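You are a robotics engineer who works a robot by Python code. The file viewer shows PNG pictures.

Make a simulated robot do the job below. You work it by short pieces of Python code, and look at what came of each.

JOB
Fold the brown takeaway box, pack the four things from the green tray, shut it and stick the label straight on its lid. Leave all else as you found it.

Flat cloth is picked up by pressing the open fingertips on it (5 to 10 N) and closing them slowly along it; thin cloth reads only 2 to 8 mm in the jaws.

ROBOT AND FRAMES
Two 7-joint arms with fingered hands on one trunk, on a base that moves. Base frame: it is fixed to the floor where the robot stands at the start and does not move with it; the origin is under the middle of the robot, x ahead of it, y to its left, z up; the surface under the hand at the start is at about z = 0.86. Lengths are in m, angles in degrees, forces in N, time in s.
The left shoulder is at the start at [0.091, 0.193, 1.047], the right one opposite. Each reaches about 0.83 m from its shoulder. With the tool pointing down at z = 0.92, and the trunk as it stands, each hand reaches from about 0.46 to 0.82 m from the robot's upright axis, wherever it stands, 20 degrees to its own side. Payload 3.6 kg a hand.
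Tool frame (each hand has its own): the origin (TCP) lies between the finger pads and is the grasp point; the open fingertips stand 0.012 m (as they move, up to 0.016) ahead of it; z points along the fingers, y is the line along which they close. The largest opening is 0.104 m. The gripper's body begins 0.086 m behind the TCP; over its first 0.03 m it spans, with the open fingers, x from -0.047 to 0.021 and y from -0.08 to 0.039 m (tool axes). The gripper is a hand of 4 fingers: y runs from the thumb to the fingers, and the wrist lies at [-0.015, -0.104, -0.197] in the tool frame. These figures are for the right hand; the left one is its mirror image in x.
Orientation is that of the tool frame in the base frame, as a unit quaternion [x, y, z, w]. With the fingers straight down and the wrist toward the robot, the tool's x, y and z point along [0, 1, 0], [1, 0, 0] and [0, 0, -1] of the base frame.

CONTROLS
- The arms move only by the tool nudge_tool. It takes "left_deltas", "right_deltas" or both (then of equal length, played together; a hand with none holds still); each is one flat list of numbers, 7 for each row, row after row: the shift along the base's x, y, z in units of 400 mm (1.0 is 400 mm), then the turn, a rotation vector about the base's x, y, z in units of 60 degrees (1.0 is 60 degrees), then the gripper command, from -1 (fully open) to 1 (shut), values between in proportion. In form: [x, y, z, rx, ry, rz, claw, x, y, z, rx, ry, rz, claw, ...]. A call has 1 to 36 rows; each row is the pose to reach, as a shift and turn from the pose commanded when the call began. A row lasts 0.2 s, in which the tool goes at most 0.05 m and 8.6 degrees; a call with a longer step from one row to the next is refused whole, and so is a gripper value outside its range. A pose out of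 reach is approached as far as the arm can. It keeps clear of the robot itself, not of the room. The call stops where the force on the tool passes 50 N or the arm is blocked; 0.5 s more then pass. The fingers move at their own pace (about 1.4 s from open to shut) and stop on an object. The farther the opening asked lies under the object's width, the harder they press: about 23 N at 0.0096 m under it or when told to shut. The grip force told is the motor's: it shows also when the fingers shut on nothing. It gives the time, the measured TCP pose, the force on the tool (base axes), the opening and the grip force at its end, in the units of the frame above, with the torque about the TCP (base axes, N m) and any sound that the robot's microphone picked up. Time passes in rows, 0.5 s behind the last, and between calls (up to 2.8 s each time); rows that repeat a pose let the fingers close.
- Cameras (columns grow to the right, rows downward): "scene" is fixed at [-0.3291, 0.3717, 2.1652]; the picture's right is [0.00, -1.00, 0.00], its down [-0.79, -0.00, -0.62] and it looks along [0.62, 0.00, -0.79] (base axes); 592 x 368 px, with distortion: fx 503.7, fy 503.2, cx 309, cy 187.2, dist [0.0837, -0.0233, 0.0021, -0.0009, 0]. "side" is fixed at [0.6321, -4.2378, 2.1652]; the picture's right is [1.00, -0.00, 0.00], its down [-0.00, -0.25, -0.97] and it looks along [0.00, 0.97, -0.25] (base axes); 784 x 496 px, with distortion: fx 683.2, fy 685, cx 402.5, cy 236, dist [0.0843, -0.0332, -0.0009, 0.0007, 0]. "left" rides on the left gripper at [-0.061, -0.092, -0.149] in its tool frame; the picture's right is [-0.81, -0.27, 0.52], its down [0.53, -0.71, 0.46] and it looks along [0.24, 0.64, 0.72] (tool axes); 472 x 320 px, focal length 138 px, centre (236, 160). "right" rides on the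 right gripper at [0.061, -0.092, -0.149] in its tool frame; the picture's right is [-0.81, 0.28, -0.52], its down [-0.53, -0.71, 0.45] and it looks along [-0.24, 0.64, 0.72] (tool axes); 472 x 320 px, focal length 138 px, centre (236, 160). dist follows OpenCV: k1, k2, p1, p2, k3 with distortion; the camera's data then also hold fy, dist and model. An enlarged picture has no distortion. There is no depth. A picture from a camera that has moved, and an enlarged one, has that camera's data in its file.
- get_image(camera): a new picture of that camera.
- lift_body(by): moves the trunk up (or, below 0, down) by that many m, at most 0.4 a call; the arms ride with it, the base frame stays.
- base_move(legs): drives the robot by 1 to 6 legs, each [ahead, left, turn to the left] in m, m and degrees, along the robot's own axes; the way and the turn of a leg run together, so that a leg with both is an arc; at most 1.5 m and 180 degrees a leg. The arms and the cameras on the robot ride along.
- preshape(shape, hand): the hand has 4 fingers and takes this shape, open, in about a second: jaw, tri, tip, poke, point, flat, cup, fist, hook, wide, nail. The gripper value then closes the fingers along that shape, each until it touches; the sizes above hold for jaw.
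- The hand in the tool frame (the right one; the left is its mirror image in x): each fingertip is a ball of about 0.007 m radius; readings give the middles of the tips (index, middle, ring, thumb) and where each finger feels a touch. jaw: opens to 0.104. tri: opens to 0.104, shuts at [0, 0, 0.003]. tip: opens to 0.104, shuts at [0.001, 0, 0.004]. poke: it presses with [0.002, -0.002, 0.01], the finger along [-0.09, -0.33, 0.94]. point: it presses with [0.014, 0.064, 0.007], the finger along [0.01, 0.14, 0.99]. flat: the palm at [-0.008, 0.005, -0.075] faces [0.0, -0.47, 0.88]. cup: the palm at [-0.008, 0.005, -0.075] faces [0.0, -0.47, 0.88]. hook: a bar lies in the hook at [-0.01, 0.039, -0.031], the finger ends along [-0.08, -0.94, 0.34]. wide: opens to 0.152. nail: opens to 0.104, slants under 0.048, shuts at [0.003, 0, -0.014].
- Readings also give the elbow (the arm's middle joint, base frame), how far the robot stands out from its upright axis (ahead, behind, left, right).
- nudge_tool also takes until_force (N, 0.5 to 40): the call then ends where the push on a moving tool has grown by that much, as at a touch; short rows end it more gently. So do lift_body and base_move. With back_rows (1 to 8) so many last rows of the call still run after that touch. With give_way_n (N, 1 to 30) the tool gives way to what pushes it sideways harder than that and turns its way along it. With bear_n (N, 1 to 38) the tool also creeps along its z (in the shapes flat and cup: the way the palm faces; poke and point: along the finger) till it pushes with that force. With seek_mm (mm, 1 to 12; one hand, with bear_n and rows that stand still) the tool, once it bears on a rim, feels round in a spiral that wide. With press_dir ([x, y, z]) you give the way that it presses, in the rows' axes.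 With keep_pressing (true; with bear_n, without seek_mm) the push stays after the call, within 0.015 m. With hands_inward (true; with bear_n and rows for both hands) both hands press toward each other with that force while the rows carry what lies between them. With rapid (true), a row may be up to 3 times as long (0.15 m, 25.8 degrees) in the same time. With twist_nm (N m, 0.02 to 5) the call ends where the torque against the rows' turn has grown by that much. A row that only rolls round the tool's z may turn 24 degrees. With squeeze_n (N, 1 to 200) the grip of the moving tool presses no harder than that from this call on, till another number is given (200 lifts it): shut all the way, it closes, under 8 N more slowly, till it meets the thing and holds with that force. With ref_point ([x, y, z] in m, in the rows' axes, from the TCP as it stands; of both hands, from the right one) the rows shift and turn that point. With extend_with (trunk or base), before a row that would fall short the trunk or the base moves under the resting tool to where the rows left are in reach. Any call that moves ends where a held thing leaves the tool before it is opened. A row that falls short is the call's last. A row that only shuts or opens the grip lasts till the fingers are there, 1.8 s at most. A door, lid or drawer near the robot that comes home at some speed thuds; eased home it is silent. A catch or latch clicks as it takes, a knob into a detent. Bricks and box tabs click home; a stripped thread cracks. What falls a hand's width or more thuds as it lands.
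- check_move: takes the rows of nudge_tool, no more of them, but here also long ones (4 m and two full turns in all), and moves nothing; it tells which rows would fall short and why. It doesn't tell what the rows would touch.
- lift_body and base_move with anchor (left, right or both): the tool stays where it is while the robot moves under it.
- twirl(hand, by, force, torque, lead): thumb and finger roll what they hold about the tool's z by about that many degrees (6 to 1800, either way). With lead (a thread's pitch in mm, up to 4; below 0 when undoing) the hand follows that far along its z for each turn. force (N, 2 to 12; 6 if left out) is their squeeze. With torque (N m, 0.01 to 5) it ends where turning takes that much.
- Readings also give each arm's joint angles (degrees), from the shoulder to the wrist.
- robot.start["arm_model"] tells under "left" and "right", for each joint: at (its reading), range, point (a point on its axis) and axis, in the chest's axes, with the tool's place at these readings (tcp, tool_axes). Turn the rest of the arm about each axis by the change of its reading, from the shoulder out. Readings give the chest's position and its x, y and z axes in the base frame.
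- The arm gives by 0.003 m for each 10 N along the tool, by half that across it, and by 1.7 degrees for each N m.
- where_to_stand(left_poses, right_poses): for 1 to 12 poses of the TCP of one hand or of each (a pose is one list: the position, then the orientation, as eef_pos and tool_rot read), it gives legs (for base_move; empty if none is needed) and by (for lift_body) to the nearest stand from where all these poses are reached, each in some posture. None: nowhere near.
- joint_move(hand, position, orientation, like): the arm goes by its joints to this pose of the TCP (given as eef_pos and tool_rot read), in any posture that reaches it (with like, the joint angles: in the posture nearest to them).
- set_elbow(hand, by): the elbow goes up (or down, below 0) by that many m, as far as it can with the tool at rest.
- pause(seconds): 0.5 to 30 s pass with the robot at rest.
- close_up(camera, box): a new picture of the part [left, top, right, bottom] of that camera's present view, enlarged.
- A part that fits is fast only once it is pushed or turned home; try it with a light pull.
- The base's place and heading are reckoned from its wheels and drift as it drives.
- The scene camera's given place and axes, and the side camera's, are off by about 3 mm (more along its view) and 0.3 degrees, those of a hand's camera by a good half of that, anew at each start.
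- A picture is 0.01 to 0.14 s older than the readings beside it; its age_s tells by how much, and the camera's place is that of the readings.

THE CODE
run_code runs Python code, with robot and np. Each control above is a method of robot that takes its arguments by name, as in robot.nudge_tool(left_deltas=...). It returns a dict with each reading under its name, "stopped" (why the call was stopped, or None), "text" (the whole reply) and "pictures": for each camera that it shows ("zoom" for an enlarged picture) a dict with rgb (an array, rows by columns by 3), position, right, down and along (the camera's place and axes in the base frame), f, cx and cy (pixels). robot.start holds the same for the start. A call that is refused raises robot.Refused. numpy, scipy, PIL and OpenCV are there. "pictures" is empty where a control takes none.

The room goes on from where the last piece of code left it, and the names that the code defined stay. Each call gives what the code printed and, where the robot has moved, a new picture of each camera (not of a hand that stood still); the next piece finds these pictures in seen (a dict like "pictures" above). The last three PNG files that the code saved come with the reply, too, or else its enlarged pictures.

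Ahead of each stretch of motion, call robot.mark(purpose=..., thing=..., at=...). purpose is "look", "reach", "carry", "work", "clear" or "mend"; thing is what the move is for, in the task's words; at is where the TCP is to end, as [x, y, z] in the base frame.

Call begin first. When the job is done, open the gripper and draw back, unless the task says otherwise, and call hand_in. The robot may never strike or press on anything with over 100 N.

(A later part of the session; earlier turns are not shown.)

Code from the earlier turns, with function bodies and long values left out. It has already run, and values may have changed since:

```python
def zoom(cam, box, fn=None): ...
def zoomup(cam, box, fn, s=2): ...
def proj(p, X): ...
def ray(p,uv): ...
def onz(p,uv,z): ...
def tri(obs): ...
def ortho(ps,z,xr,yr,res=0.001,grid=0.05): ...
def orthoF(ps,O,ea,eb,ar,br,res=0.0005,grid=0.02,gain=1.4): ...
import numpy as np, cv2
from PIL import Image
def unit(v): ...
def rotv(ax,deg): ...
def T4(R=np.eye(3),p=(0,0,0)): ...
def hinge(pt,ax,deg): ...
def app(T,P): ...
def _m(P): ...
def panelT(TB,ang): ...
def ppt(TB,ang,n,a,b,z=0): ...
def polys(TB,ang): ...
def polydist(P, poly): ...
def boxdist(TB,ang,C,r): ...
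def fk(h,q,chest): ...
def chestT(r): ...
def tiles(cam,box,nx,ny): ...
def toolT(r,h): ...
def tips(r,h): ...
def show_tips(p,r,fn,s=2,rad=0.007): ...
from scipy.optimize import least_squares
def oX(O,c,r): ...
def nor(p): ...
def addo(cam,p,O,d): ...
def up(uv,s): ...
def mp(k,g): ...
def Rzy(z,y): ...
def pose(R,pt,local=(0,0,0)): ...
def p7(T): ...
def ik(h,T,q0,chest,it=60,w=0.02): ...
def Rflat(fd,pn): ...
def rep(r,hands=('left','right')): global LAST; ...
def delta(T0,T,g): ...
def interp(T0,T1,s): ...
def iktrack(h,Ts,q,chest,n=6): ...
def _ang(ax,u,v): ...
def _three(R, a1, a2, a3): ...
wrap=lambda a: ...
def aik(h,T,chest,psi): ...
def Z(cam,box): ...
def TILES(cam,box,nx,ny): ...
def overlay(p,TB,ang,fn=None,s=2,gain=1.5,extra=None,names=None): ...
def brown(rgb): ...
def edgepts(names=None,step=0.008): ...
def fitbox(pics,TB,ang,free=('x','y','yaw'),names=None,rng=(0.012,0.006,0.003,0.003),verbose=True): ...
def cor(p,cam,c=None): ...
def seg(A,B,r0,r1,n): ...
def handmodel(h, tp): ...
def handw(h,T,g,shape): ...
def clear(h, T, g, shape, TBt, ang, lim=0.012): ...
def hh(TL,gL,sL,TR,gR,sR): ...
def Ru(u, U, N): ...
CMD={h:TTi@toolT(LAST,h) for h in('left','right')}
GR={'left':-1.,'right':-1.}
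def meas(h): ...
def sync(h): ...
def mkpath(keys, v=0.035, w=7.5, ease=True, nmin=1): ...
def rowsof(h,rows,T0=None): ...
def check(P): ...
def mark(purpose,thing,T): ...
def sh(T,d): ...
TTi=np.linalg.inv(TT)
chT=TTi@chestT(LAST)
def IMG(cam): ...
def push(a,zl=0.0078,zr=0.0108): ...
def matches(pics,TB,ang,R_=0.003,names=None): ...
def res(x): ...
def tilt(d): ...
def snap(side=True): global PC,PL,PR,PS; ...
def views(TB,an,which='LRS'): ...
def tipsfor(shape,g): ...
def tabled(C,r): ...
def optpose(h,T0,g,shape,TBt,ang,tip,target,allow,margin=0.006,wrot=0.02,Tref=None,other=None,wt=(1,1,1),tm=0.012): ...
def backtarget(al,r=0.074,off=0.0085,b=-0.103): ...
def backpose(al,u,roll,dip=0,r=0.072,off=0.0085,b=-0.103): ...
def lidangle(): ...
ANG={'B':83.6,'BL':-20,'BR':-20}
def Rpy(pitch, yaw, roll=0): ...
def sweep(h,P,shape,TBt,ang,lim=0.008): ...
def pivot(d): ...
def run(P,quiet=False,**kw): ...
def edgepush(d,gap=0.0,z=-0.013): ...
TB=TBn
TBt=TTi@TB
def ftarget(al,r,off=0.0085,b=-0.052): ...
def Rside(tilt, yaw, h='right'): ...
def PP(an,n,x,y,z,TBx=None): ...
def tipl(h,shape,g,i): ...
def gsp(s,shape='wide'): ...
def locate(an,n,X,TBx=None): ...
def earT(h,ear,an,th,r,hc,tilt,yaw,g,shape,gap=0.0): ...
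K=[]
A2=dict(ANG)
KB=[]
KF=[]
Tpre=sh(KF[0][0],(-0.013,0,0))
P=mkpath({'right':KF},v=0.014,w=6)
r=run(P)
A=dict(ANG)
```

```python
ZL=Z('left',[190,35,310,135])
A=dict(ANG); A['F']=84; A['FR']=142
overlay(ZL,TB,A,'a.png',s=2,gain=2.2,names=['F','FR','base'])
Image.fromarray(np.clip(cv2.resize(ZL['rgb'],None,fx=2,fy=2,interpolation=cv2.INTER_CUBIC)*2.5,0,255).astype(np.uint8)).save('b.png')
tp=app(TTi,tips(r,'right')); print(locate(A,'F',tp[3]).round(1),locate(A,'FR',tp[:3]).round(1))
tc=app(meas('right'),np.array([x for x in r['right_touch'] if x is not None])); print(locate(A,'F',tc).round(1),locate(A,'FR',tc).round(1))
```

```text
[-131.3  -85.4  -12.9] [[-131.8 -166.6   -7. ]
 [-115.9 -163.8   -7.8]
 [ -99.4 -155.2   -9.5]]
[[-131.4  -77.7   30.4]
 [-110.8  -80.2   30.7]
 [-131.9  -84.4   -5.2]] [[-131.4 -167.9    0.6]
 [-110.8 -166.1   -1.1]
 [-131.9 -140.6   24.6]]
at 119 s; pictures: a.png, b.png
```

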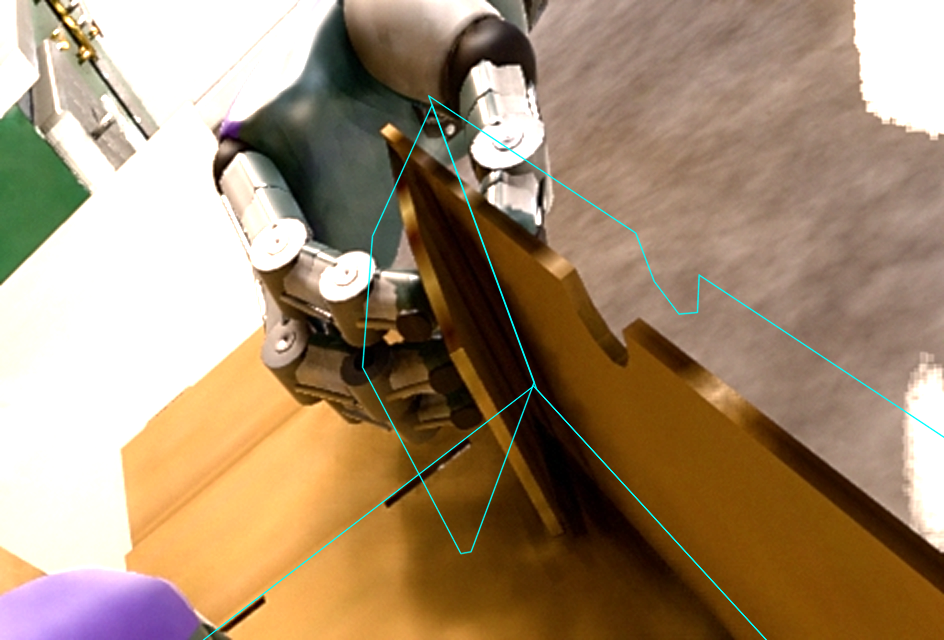

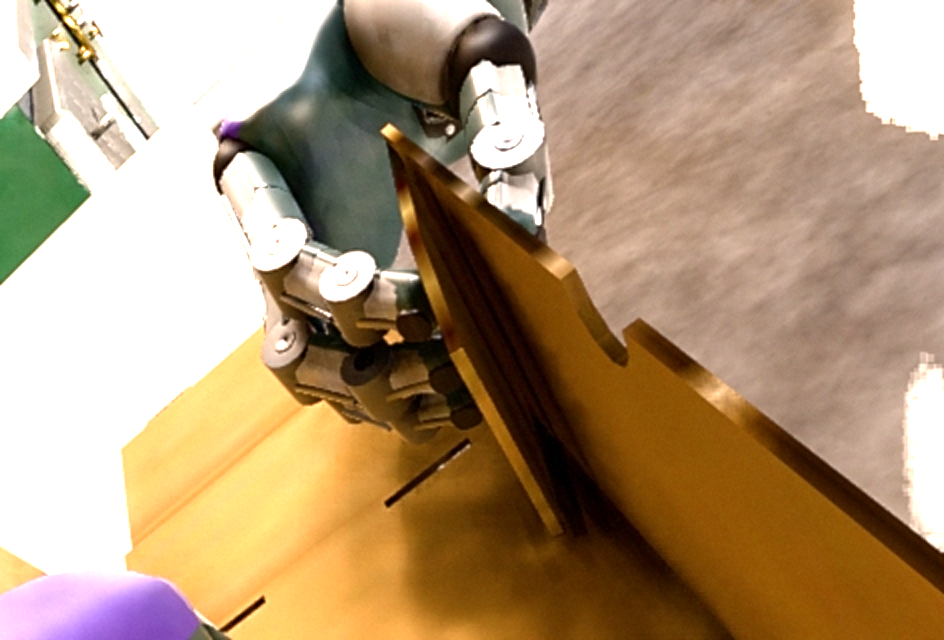

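```python
rr=robot.get_image(camera='left'); print(rr['text'])
def fitpts(obs,an,free,TBx=None):
    TBx=TB if TBx is None else TBx
    def f(x):
        a=dict(an); a.update(dict(zip(free,x))); Ts=panelT(TBx,a)
        return np.concatenate([proj(p,app(Ts[n],np.array(v)/1e3))-np.array(uv) for p,n,v,uv in obs])
    s=least_squares(f,[an.get(k,0) for k in free]); print(dict(zip(free,s.x.round(1))),s.fun.round(1)); a=dict(an); a.update(dict(zip(free,s.x))); return a
A=fitpts([(ZL,'F',(-157.9,-117.65,0),(388/2,128/2)),(ZL,'F',(-157.9,9.9,0),(635/2,324/2)),(ZL,'FR',(-140,-190.1,0),(457/2,351/2)),(ZL,'FR',(-83.4,-190.1,0),(556/2,532/2))],A,['F','FR'])
```

```text
taken
{'F': np.float64(91.3), 'FR': np.float64(164.3)} [ 1.6 -1.5 -1.  -1.9 -1.3  2.4  4.1  1.6]
at 119 s; pictures: none, as the robot has not moved
```

```python
r=robot.pause(seconds=0.5); rep(r,['right']); print(r['right_fingertips'],GR)
tp=app(TTi,tips(r,'right')); print(locate(A,'F',tp[3]).round(1),locate(A,'FR',tp[:3]).round(1))
```

```text
t 119.2 stopped: None
right T-pos [-30.  -82.   54.7] F [0.  0.  1.3] w 0.0175 gf 1.1 q [-3.7, 56.2, -16.9, 129.4, 133.1, -11.1, -18.8] elb [-354. -446.  168.]
  | left_mean force: [-1.09, -0.44, 21.53]
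  | left_touch: [[-0.0099, 0.0519, 0.0107], [0.008, 0.0485, 0.011], -, [-0.0038, -0.0561, 0.01]]
  | right_mean force: [0.46, -0.13, 0.81]
  | right_touch: [-, -, [-0.0283, 0.0066, 0.0036], [-0.0009, -0.0087, 0.0024]]
[[0.0061, 0.0142, 0.0038], [-0.0106, 0.0141, 0.0032], [-0.0282, 0.0114, 0.0014], [-0.0003, -0.0156, 0.0029]] {'left': -0.6, 'right': 0.6574440052700923}
[-129.4  -85.1  -11. ] [[-136.2 -156.5   -8.4]
 [-120.1 -152.4   -9.9]
 [-103.3 -146.3   -9.4]]
at 119 s; pictures: scene, side
```

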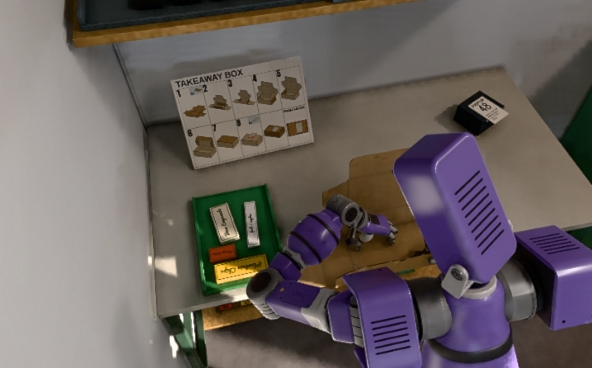

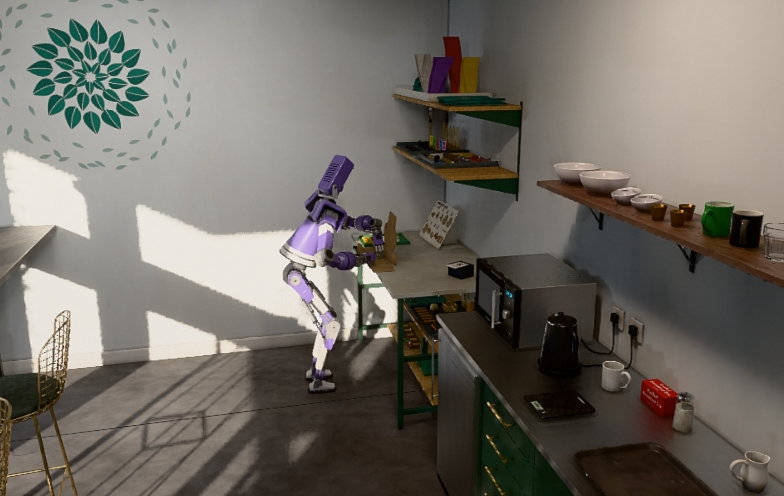

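```python
g=gsp(70)
Tout=sh(KF[4][0],(0.012,-0.042,0))
P=mkpath({'right':[(KF[6][0],gsp(62)),(KF[5][0],g),(sh(KF[4][0],(0.002,0,0)),g),(Tout,g)]},v=0.018,w=6)
mark('clear','right front ear of the box',Tout)
r=run(P); snap(); ZL=Z('left',[150,35,310,155])
A=dict(ANG); A['FR']=98
overlay(ZL,TB,A,'a.png',s=2,gain=2.2,names=['F','FR','base']); overlay(PR,TB,A,'b.png',s=2.5)
```

```text
t 120.9 stopped: None
right T-pos [ -16.6 -164.5   59.4] F [-0.2 -0.4 -0.1] w 0.0536 gf 0.0 q [-18.9, 51.6, 5.9, 126.0, 140.0, -20.3, -21.8] elb [-401. -440.  181.]
  | left_touch: [[-0.0105, 0.0517, 0.0109], [0.0084, 0.0484, 0.0112], -, [-0.0043, -0.0569, 0.0101]]
  | right joints allow a turn about the tool's z of: [30.0, -180.0]
  err right [ 1.1  1.2 -0. ] [-0.2 -0.   0.5]
at 121 s; pictures: scene, right, side, a.png, b.png
```

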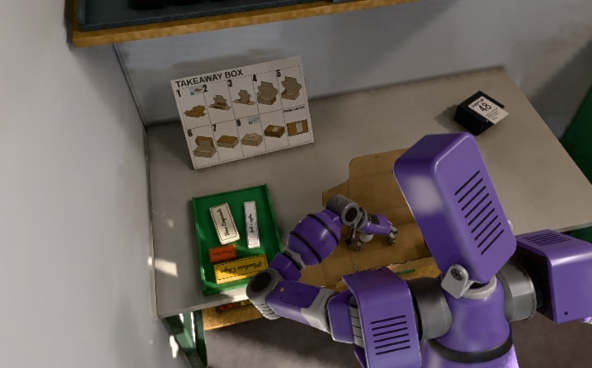

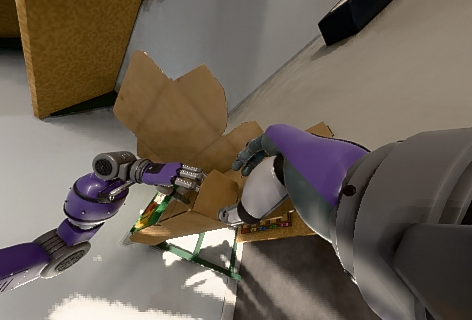

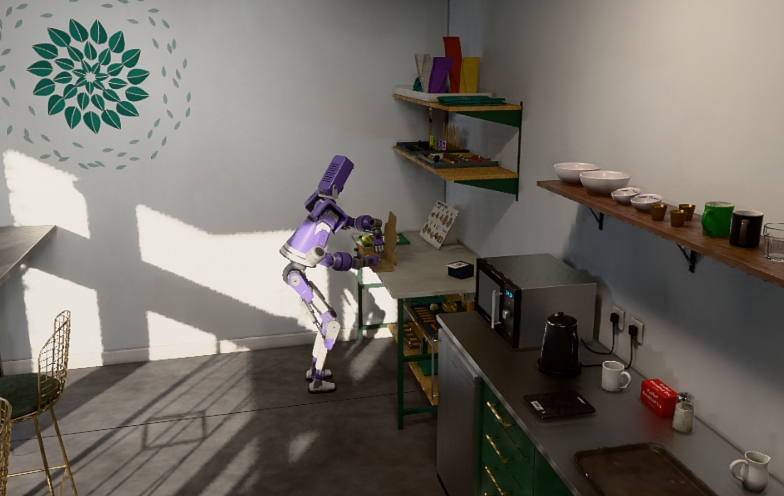

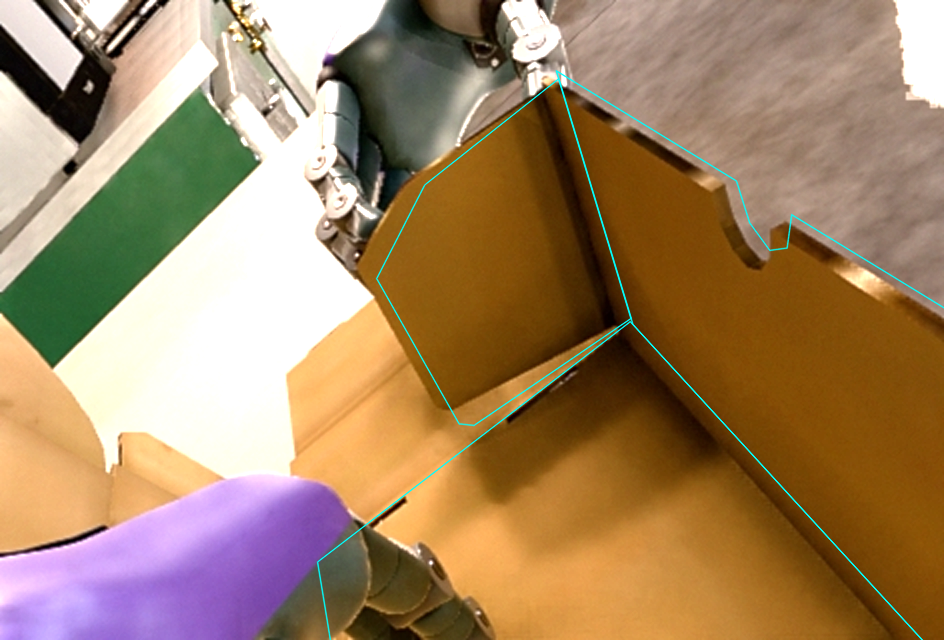

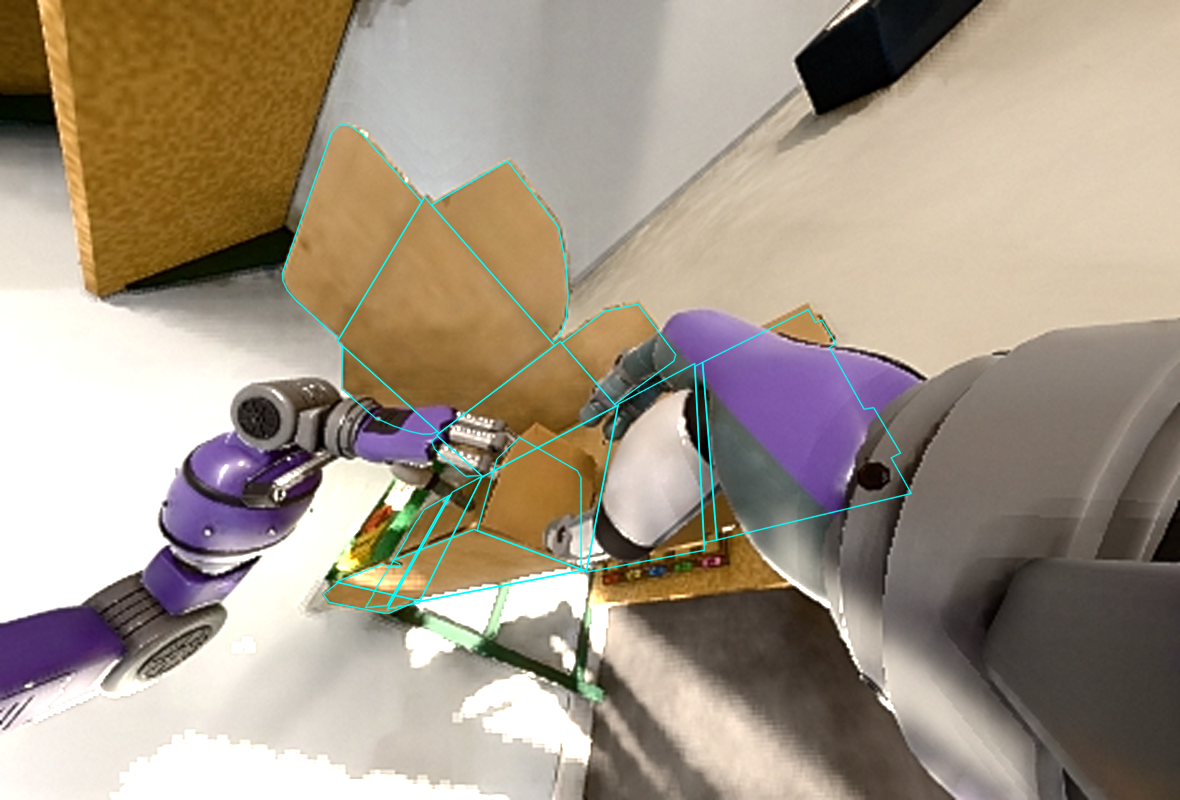

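```python
A=fitpts([(ZL,'F',(-157.9,-117.65,0),(548/2,82/2)),(ZL,'F',(-157.9,9.9,0),(777/2,227/2)),(ZL,'FR',(-140,-190.1,0),(358/2,262/2)),(ZL,'FR',(-83.4,-190.1,0),(437/2,403/2)),(ZL,'FR',(-153.4,-164.8,0),(412/2,178/2))],A,['F','FR'])
overlay(ZL,TB,A,'a.png',s=2,gain=2.2,names=['F','FR','base'])
ZR=Z('right',[170,120,290,240]); overlay(ZR,TB,A,'b.png',s=2,gain=1.8,names=['F','FR','base','B','BR'])
```

```text
{'F': np.float64(83.0), 'FR': np.float64(80.7)} [-0.7 -3.2 -0.8 -2.2  3.3  0.4  5.7 -1.8 -0.9  1.2]
at 121 s; pictures: a.png, b.png
```

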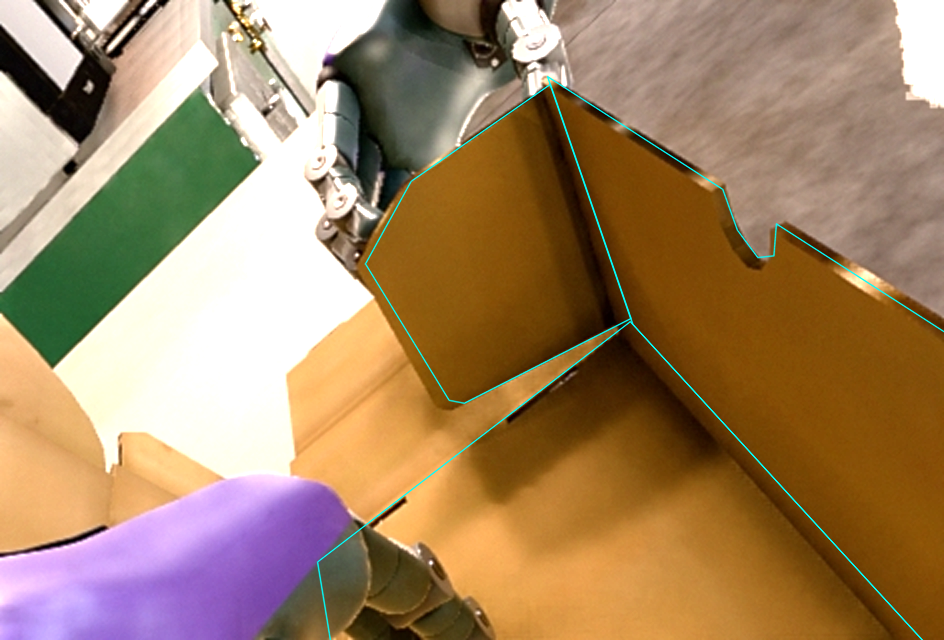

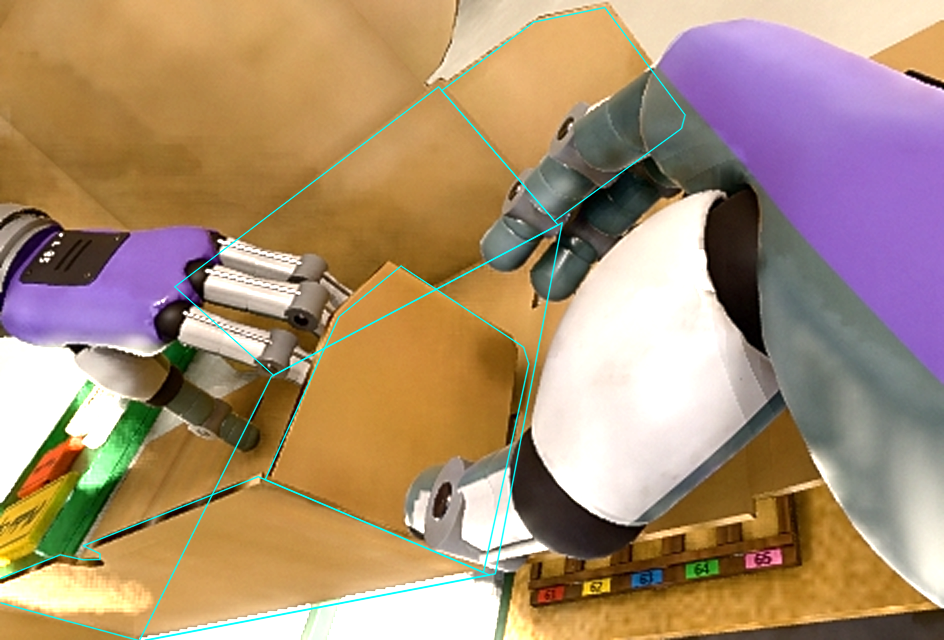

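```python
ANG.update({'F':83,'FR':82})
KB=[]
for th,r_,yaw,sp,B in [(-20,58,-28,44,81.4),(5,57,-23,44,82),(35,54,-15,52,83),(65,51,-7,64,83),(90,48,-1,68,82),(112,46,2,64,82),(135,44,3,51,83),(155,42,3,37,84),(168,41,3,28,85)]:
    g=gsp(sp,'jaw'); a0=dict(ANG); a0['B']=B; T,a=earT('right','BR',a0,th,r_,46,11,yaw,g,'jaw'); KB.append((T,g))
    tp=app(T,tipsfor('jaw',g))
    print(th,(T[:3,3]*1e3).round(),round(g,2),'tips/B',locate(a,'B',tp[:3]).round().tolist(),clear('right',T,g,'jaw',TBt,a,0.008))
g0=KB[0][1]
Tpre=sh(KB[0][0],(0.012,0.002,0))
k1=T4(Rside(12,-2),[0.06,-0.208,0.056]); k2=T4(Rside(11,-18),[0.165,-0.212,0.05]); k3=T4(Rside(11,-27),[0.196,-0.185,0.046])
GR0=GR['right']; GR['right']=-1
P=mkpath({'right':[(k1,-0.2),(k2,g0),(k3,g0),(Tpre,g0)]},v=0.035,w=8)
sweep('right',P,'jaw',TBt,ANG,0.012); check(P); GR['right']=GR0
```

```text
-20 [ 173. -159.   43.] 0.44 tips/B [[134.0, -147.0, -64.0], [118.0, -149.0, -68.0], [103.0, -155.0, -73.0]] BR:thm-2 BR:tht-1 TABLE:mid+8
5 [ 149. -166.   47.] 0.44 tips/B [[134.0, -156.0, -41.0], [118.0, -158.0, -45.0], [102.0, -165.0, -50.0]] BR:tht+0 BR:thm+4
35 [ 126. -160.   51.] 0.29 tips/B [[135.0, -150.0, -24.0], [118.0, -153.0, -27.0], [102.0, -160.0, -31.0]] BR:tht+0
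65 [ 113. -143.   53.] 0.05 tips/B [[136.0, -136.0, -19.0], [120.0, -138.0, -22.0], [104.0, -146.0, -24.0]] BR:tht+0
90 [ 111. -126.   54.] -0.02 tips/B [[138.0, -121.0, -18.0], [121.0, -124.0, -21.0], [106.0, -131.0, -23.0]] BR:tht+0
112 [ 111. -110.   54.] 0.05 tips/B [[137.0, -107.0, -17.0], [121.0, -110.0, -19.0], [105.0, -117.0, -21.0]] BR:tht+0
135 [113. -94.  52.] 0.3 tips/B [[135.0, -92.0, -13.0], [118.0, -95.0, -15.0], [102.0, -102.0, -17.0]] BR:tht+0 B:tip0+5 B:tip1+7
155 [117. -83.  50.] 0.57 tips/B [[132.0, -83.0, -11.0], [116.0, -85.0, -13.0], [100.0, -93.0, -14.0]] BR:tht+0 B:tip0+3 B:tip1+5 B:tip2+6
168 [120. -79.  49.] 0.75 tips/B [[131.0, -79.0, -11.0], [114.0, -81.0, -12.0], [98.0, -89.0, -14.0]] BR:tht+0 B:tip0+3 B:tip1+4 B:tip2+6 BR:thm+7
  row 4 BR:tip0+12
  row 7 TABLE:mid+9
  row 8 TABLE:mid+8 BR:thm+10 BR:tht+10
9 rows: ['every row is in reach']
at 121 s; pictures: scene, side
```

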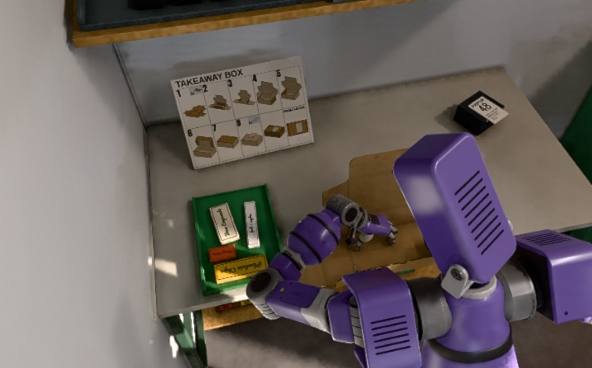

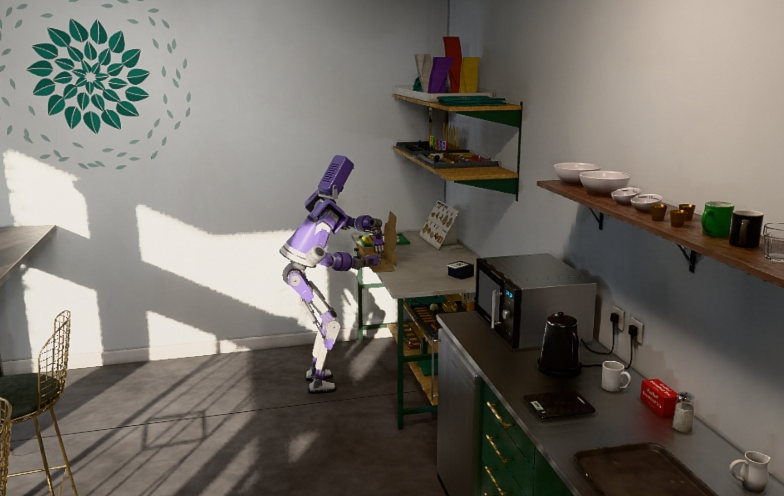

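```python
KB[0]=(sh(KB[0][0],(0,0,0.004)),KB[0][1]); KB[1]=(sh(KB[1][0],(0,0,0.002)),KB[1][1])
Tpre=sh(KB[0][0],(0.012,0.002,0)); k3=sh(k3,(0,0,0.003))
mark('reach','right back ear of the box',Tpre)
r=robot.preshape(shape='jaw',hand='right'); LAST=r; GR['right']=-1
P=mkpath({'right':[(k1,-0.3),(k2,g0),(k3,g0),(Tpre,g0)]},v=0.03,w=7)
r=run(P); snap(); views(TB,ANG,'RS'); print(r['right_fingertips'])
```

```text
t 124.5 stopped: None
right T-pos [ 185.6 -156.4   47.1] F [-0.6  1.  -0.4] w 0.027 gf 0.0 q [66.5, 30.7, -31.8, 44.8, 125.9, -82.4, -17.8] elb [ -91. -344.  151.]
  | left_touch: [[-0.0101, 0.052, 0.0111], [0.008, 0.0481, 0.0108], -, [-0.0041, -0.0563, 0.0102]]
  | right joints allow a turn about the tool's z of: [100.0, -10.0]
  err right [ 0.3  0.1 -0.1] [-0.3 -0.3  0.5]
[[0.0054, 0.0228, 0.0039], [-0.0107, 0.0218, 0.0036], [-0.0265, 0.0218, 0.0003], [0.0002, -0.0232, 0.0025]]
at 125 s; pictures: scene, right, side, a.png, b.png
```

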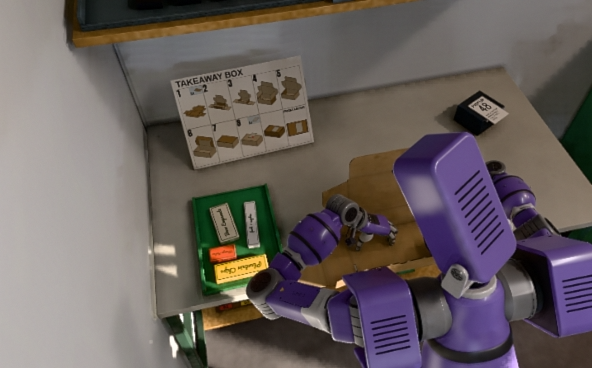

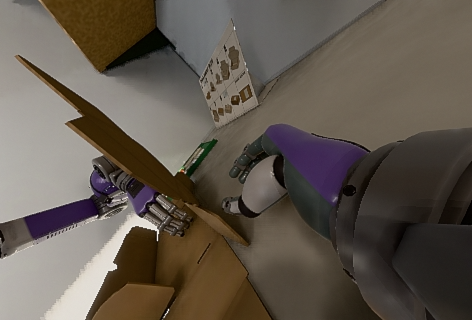

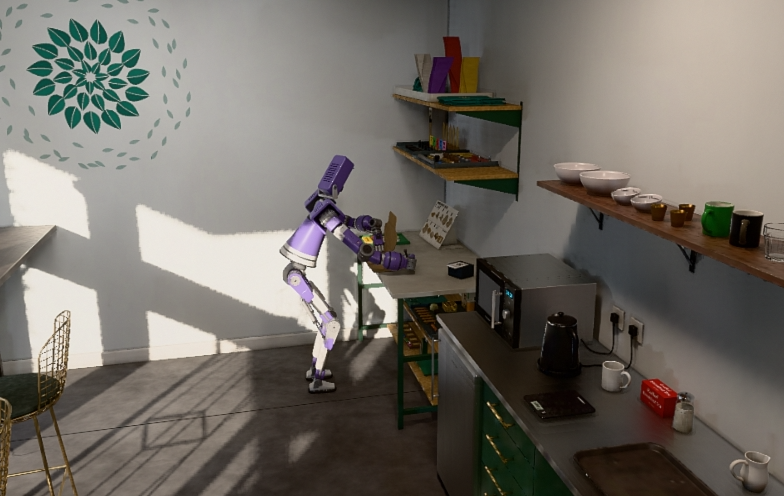

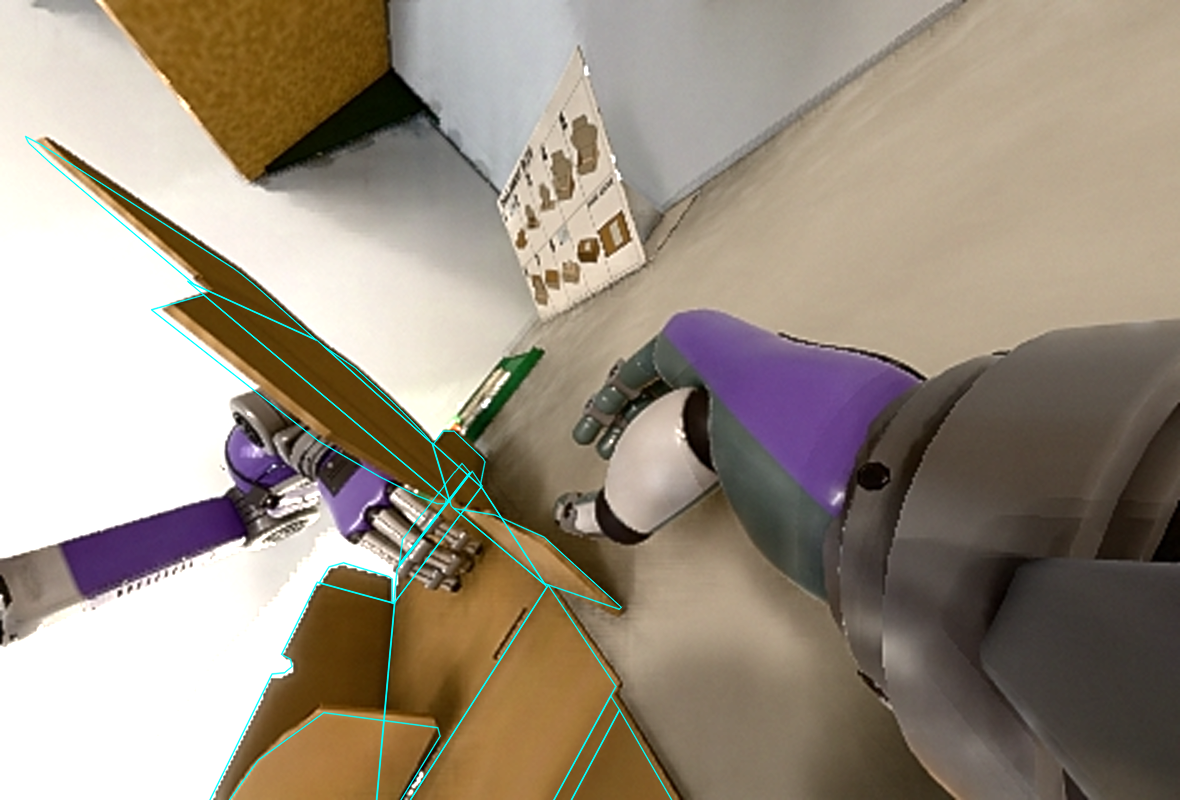

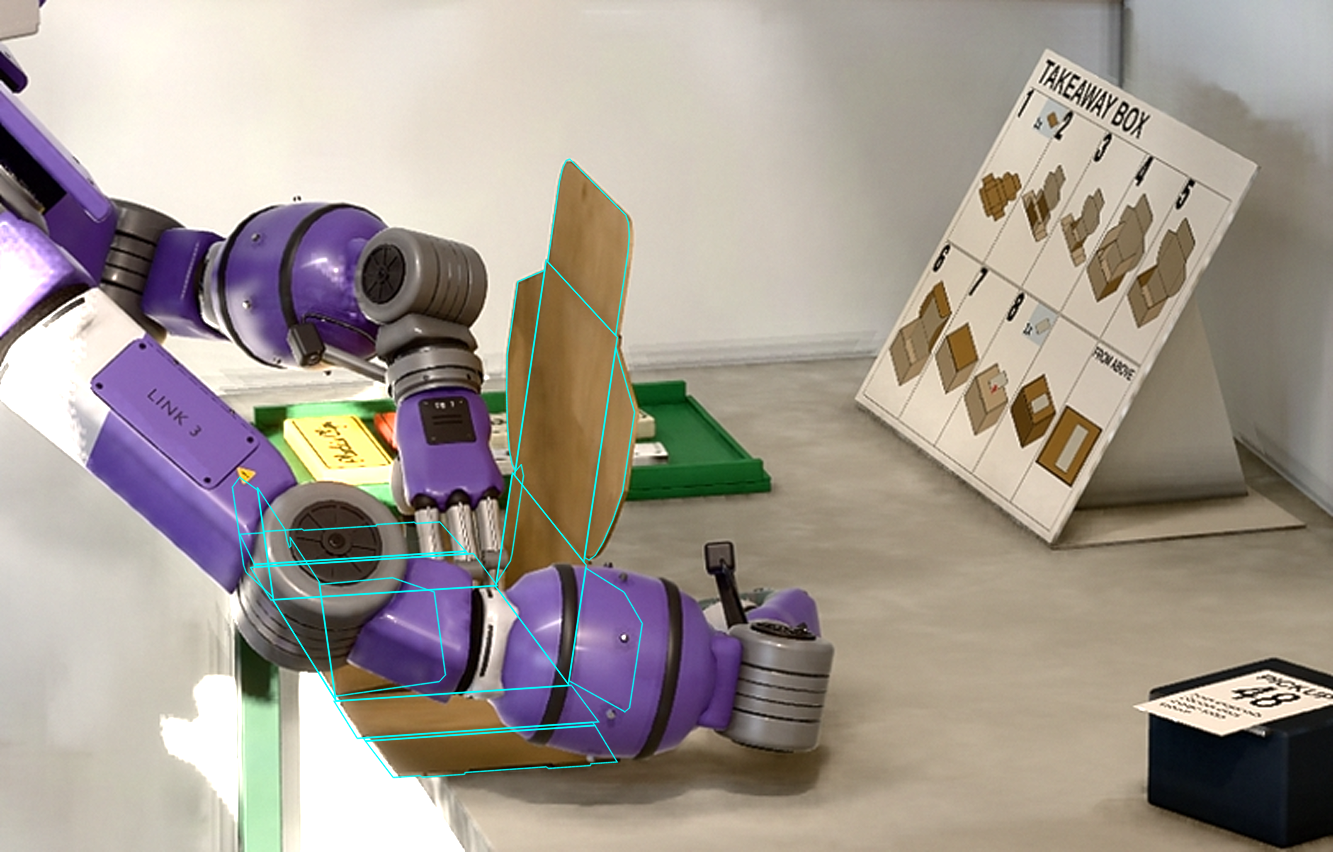

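```python
P=mkpath({'right':KB},v=0.012,w=6)
P['right']+= [P['right'][-1]]
mark('work','fold the right back ear inward',KB[-1][0])
r=run(P); snap(); ZR=Z('right',[170,100,330,240])
print(r['right_fingertips'])
A=dict(ANG); A['BR']=165; A['B']=85
views(TB,A,'LRS')
```

```text
t 128.0 stopped: None
right T-pos [121.2 -78.3  49.2] F [-0.2  1.2 -0.4] w 0.0241 gf 7.0 q [32.1, 47.0, -33.4, 106.2, 119.8, -16.0, 3.9] elb [-238. -413.  120.]
  | left_touch: [[-0.0102, 0.0523, 0.0112], [0.0075, 0.0473, 0.0109], -, [-0.0042, -0.0578, 0.0106]]
  | right_touch: [[0.0072, 0.0088, 0.0028], -, -, [0.0001, -0.0179, 0.0064]]
  | right joints allow a turn about the tool's z of: [10.0, -160.0]
  err right [1.1 0.5 0.3] [-0.2  0.1  0.2]
[[0.0061, 0.0141, 0.0041], [-0.0107, 0.0152, 0.0042], [-0.0267, 0.0117, 0.0005], [0.0003, -0.024, 0.0039]]
at 129 s; pictures: scene, right, side, a.png, b.png, c.png
```

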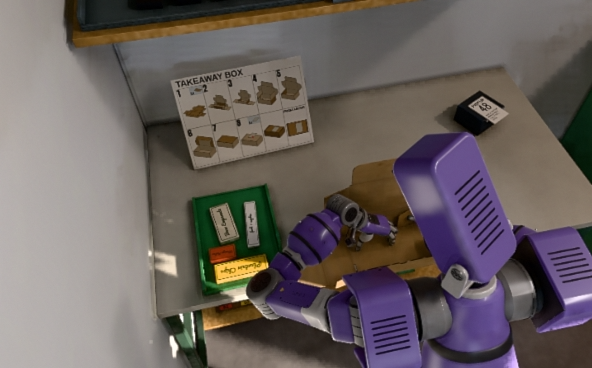

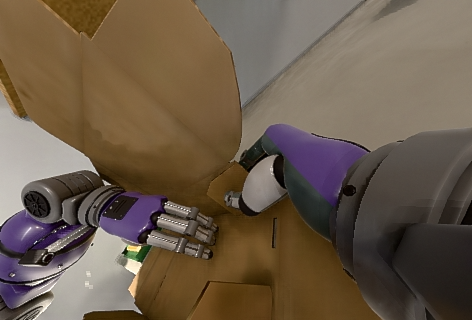

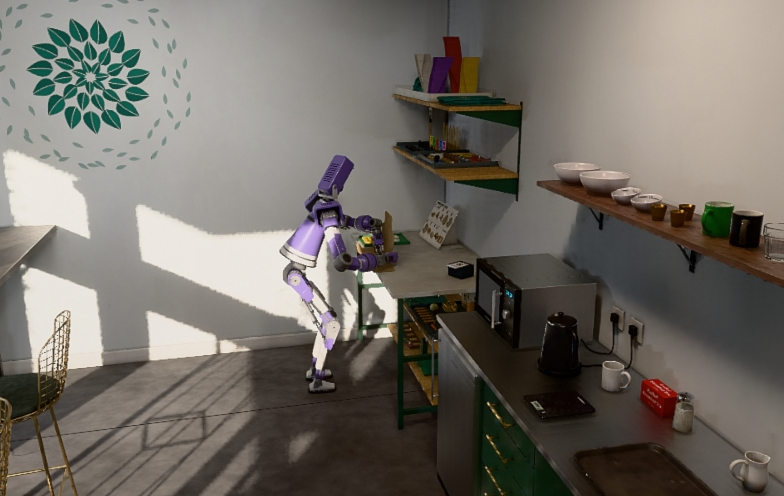

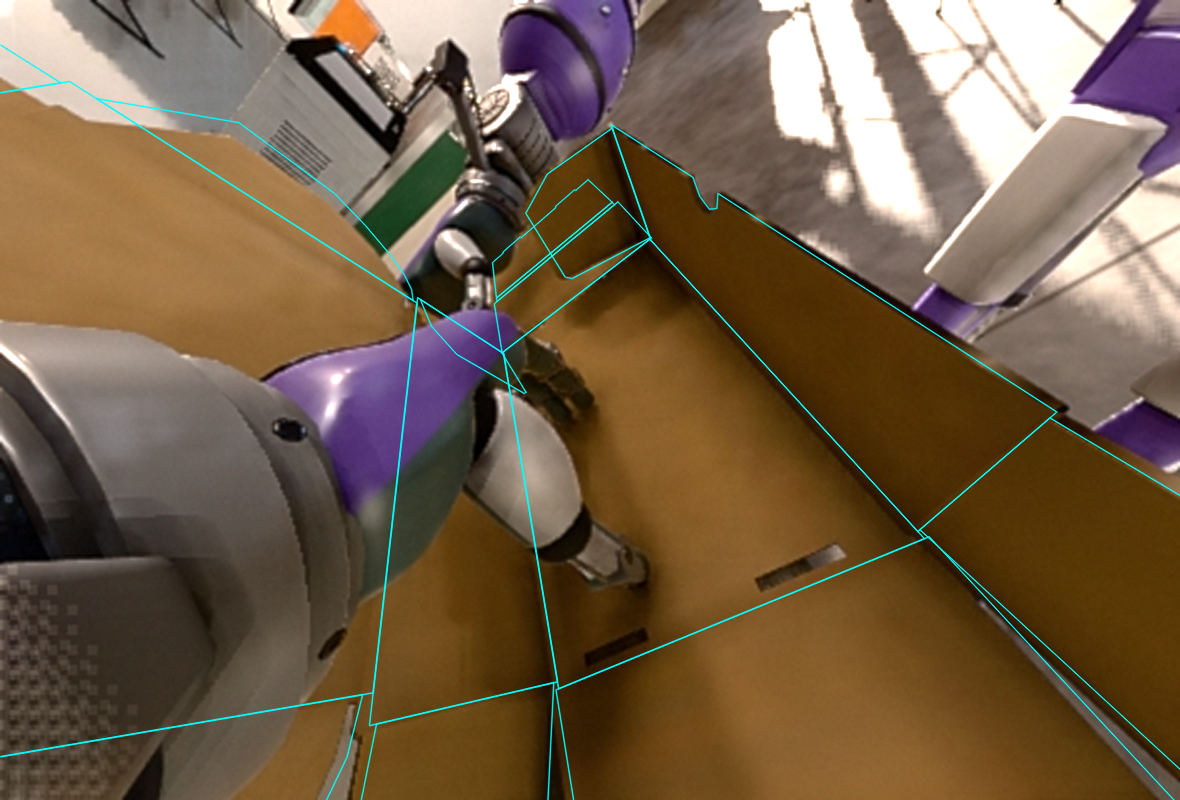

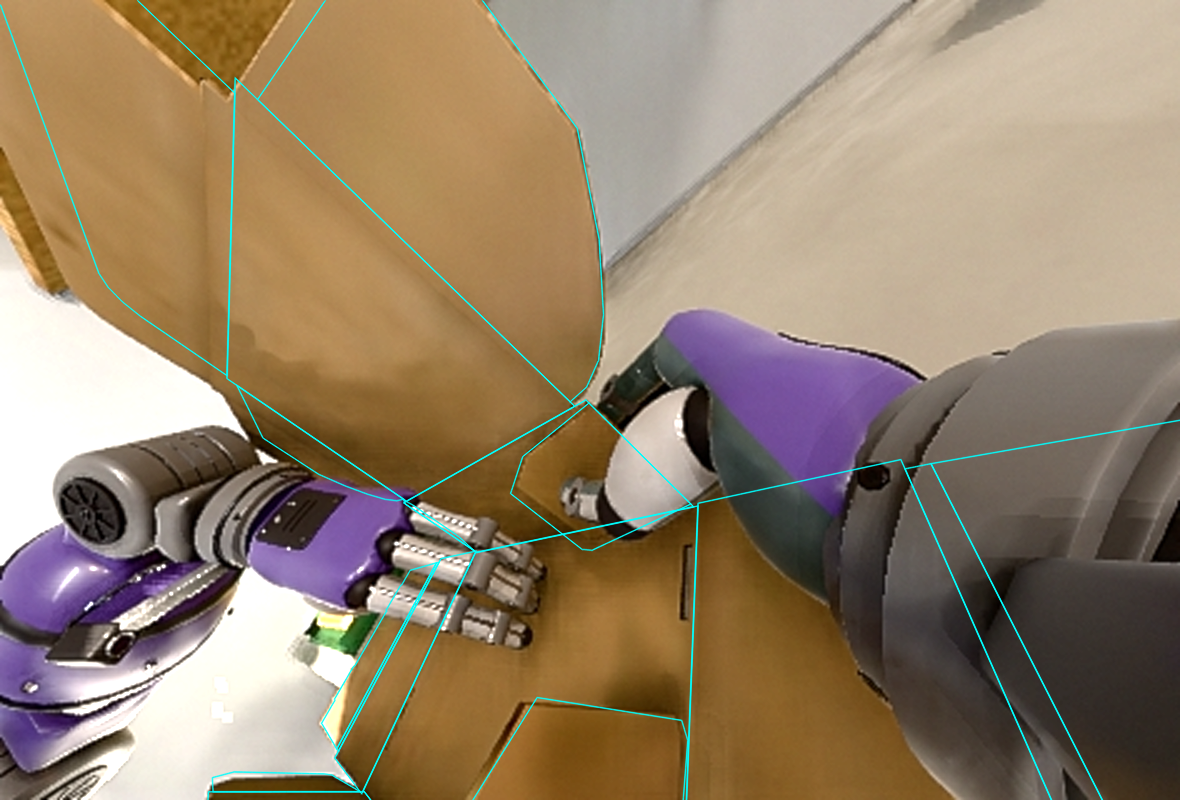

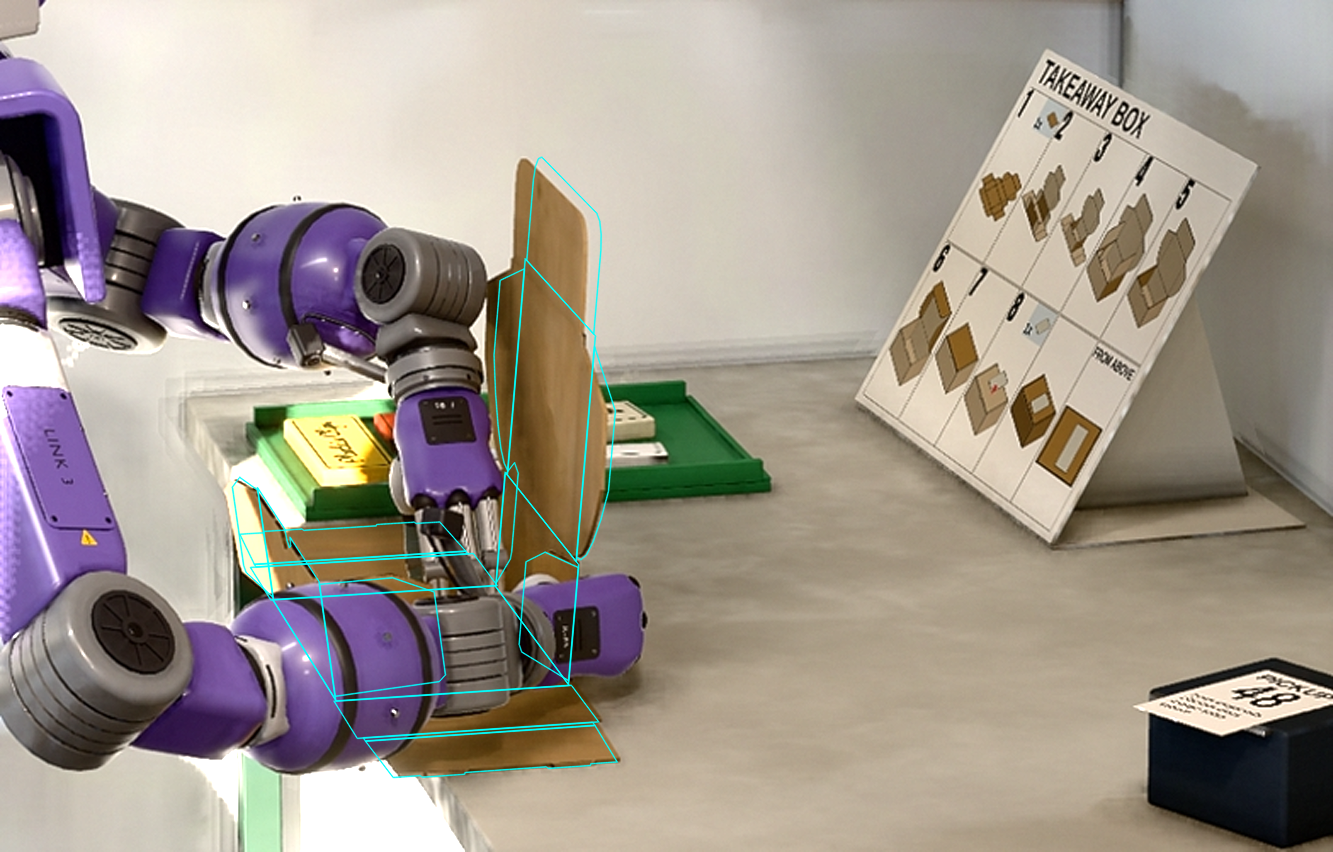

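```python
snap(); ZR=Z('right',[170,110,310,240])
A=dict(ANG); A['BR']=165; A['B']=85
overlay(ZR,TB,A,'a.png',s=2,gain=2.0,names=['base','B','BR','lid','lR']); overlay(PS,TB,A,'b.png',s=1.7)
ZC=Z('scene',[370,180,450,250]); overlay(ZC,TB,A,'c.png',s=2,names=['base','B','BR'])
```

```text
at 129 s; pictures: a.png, b.png, c.png
```

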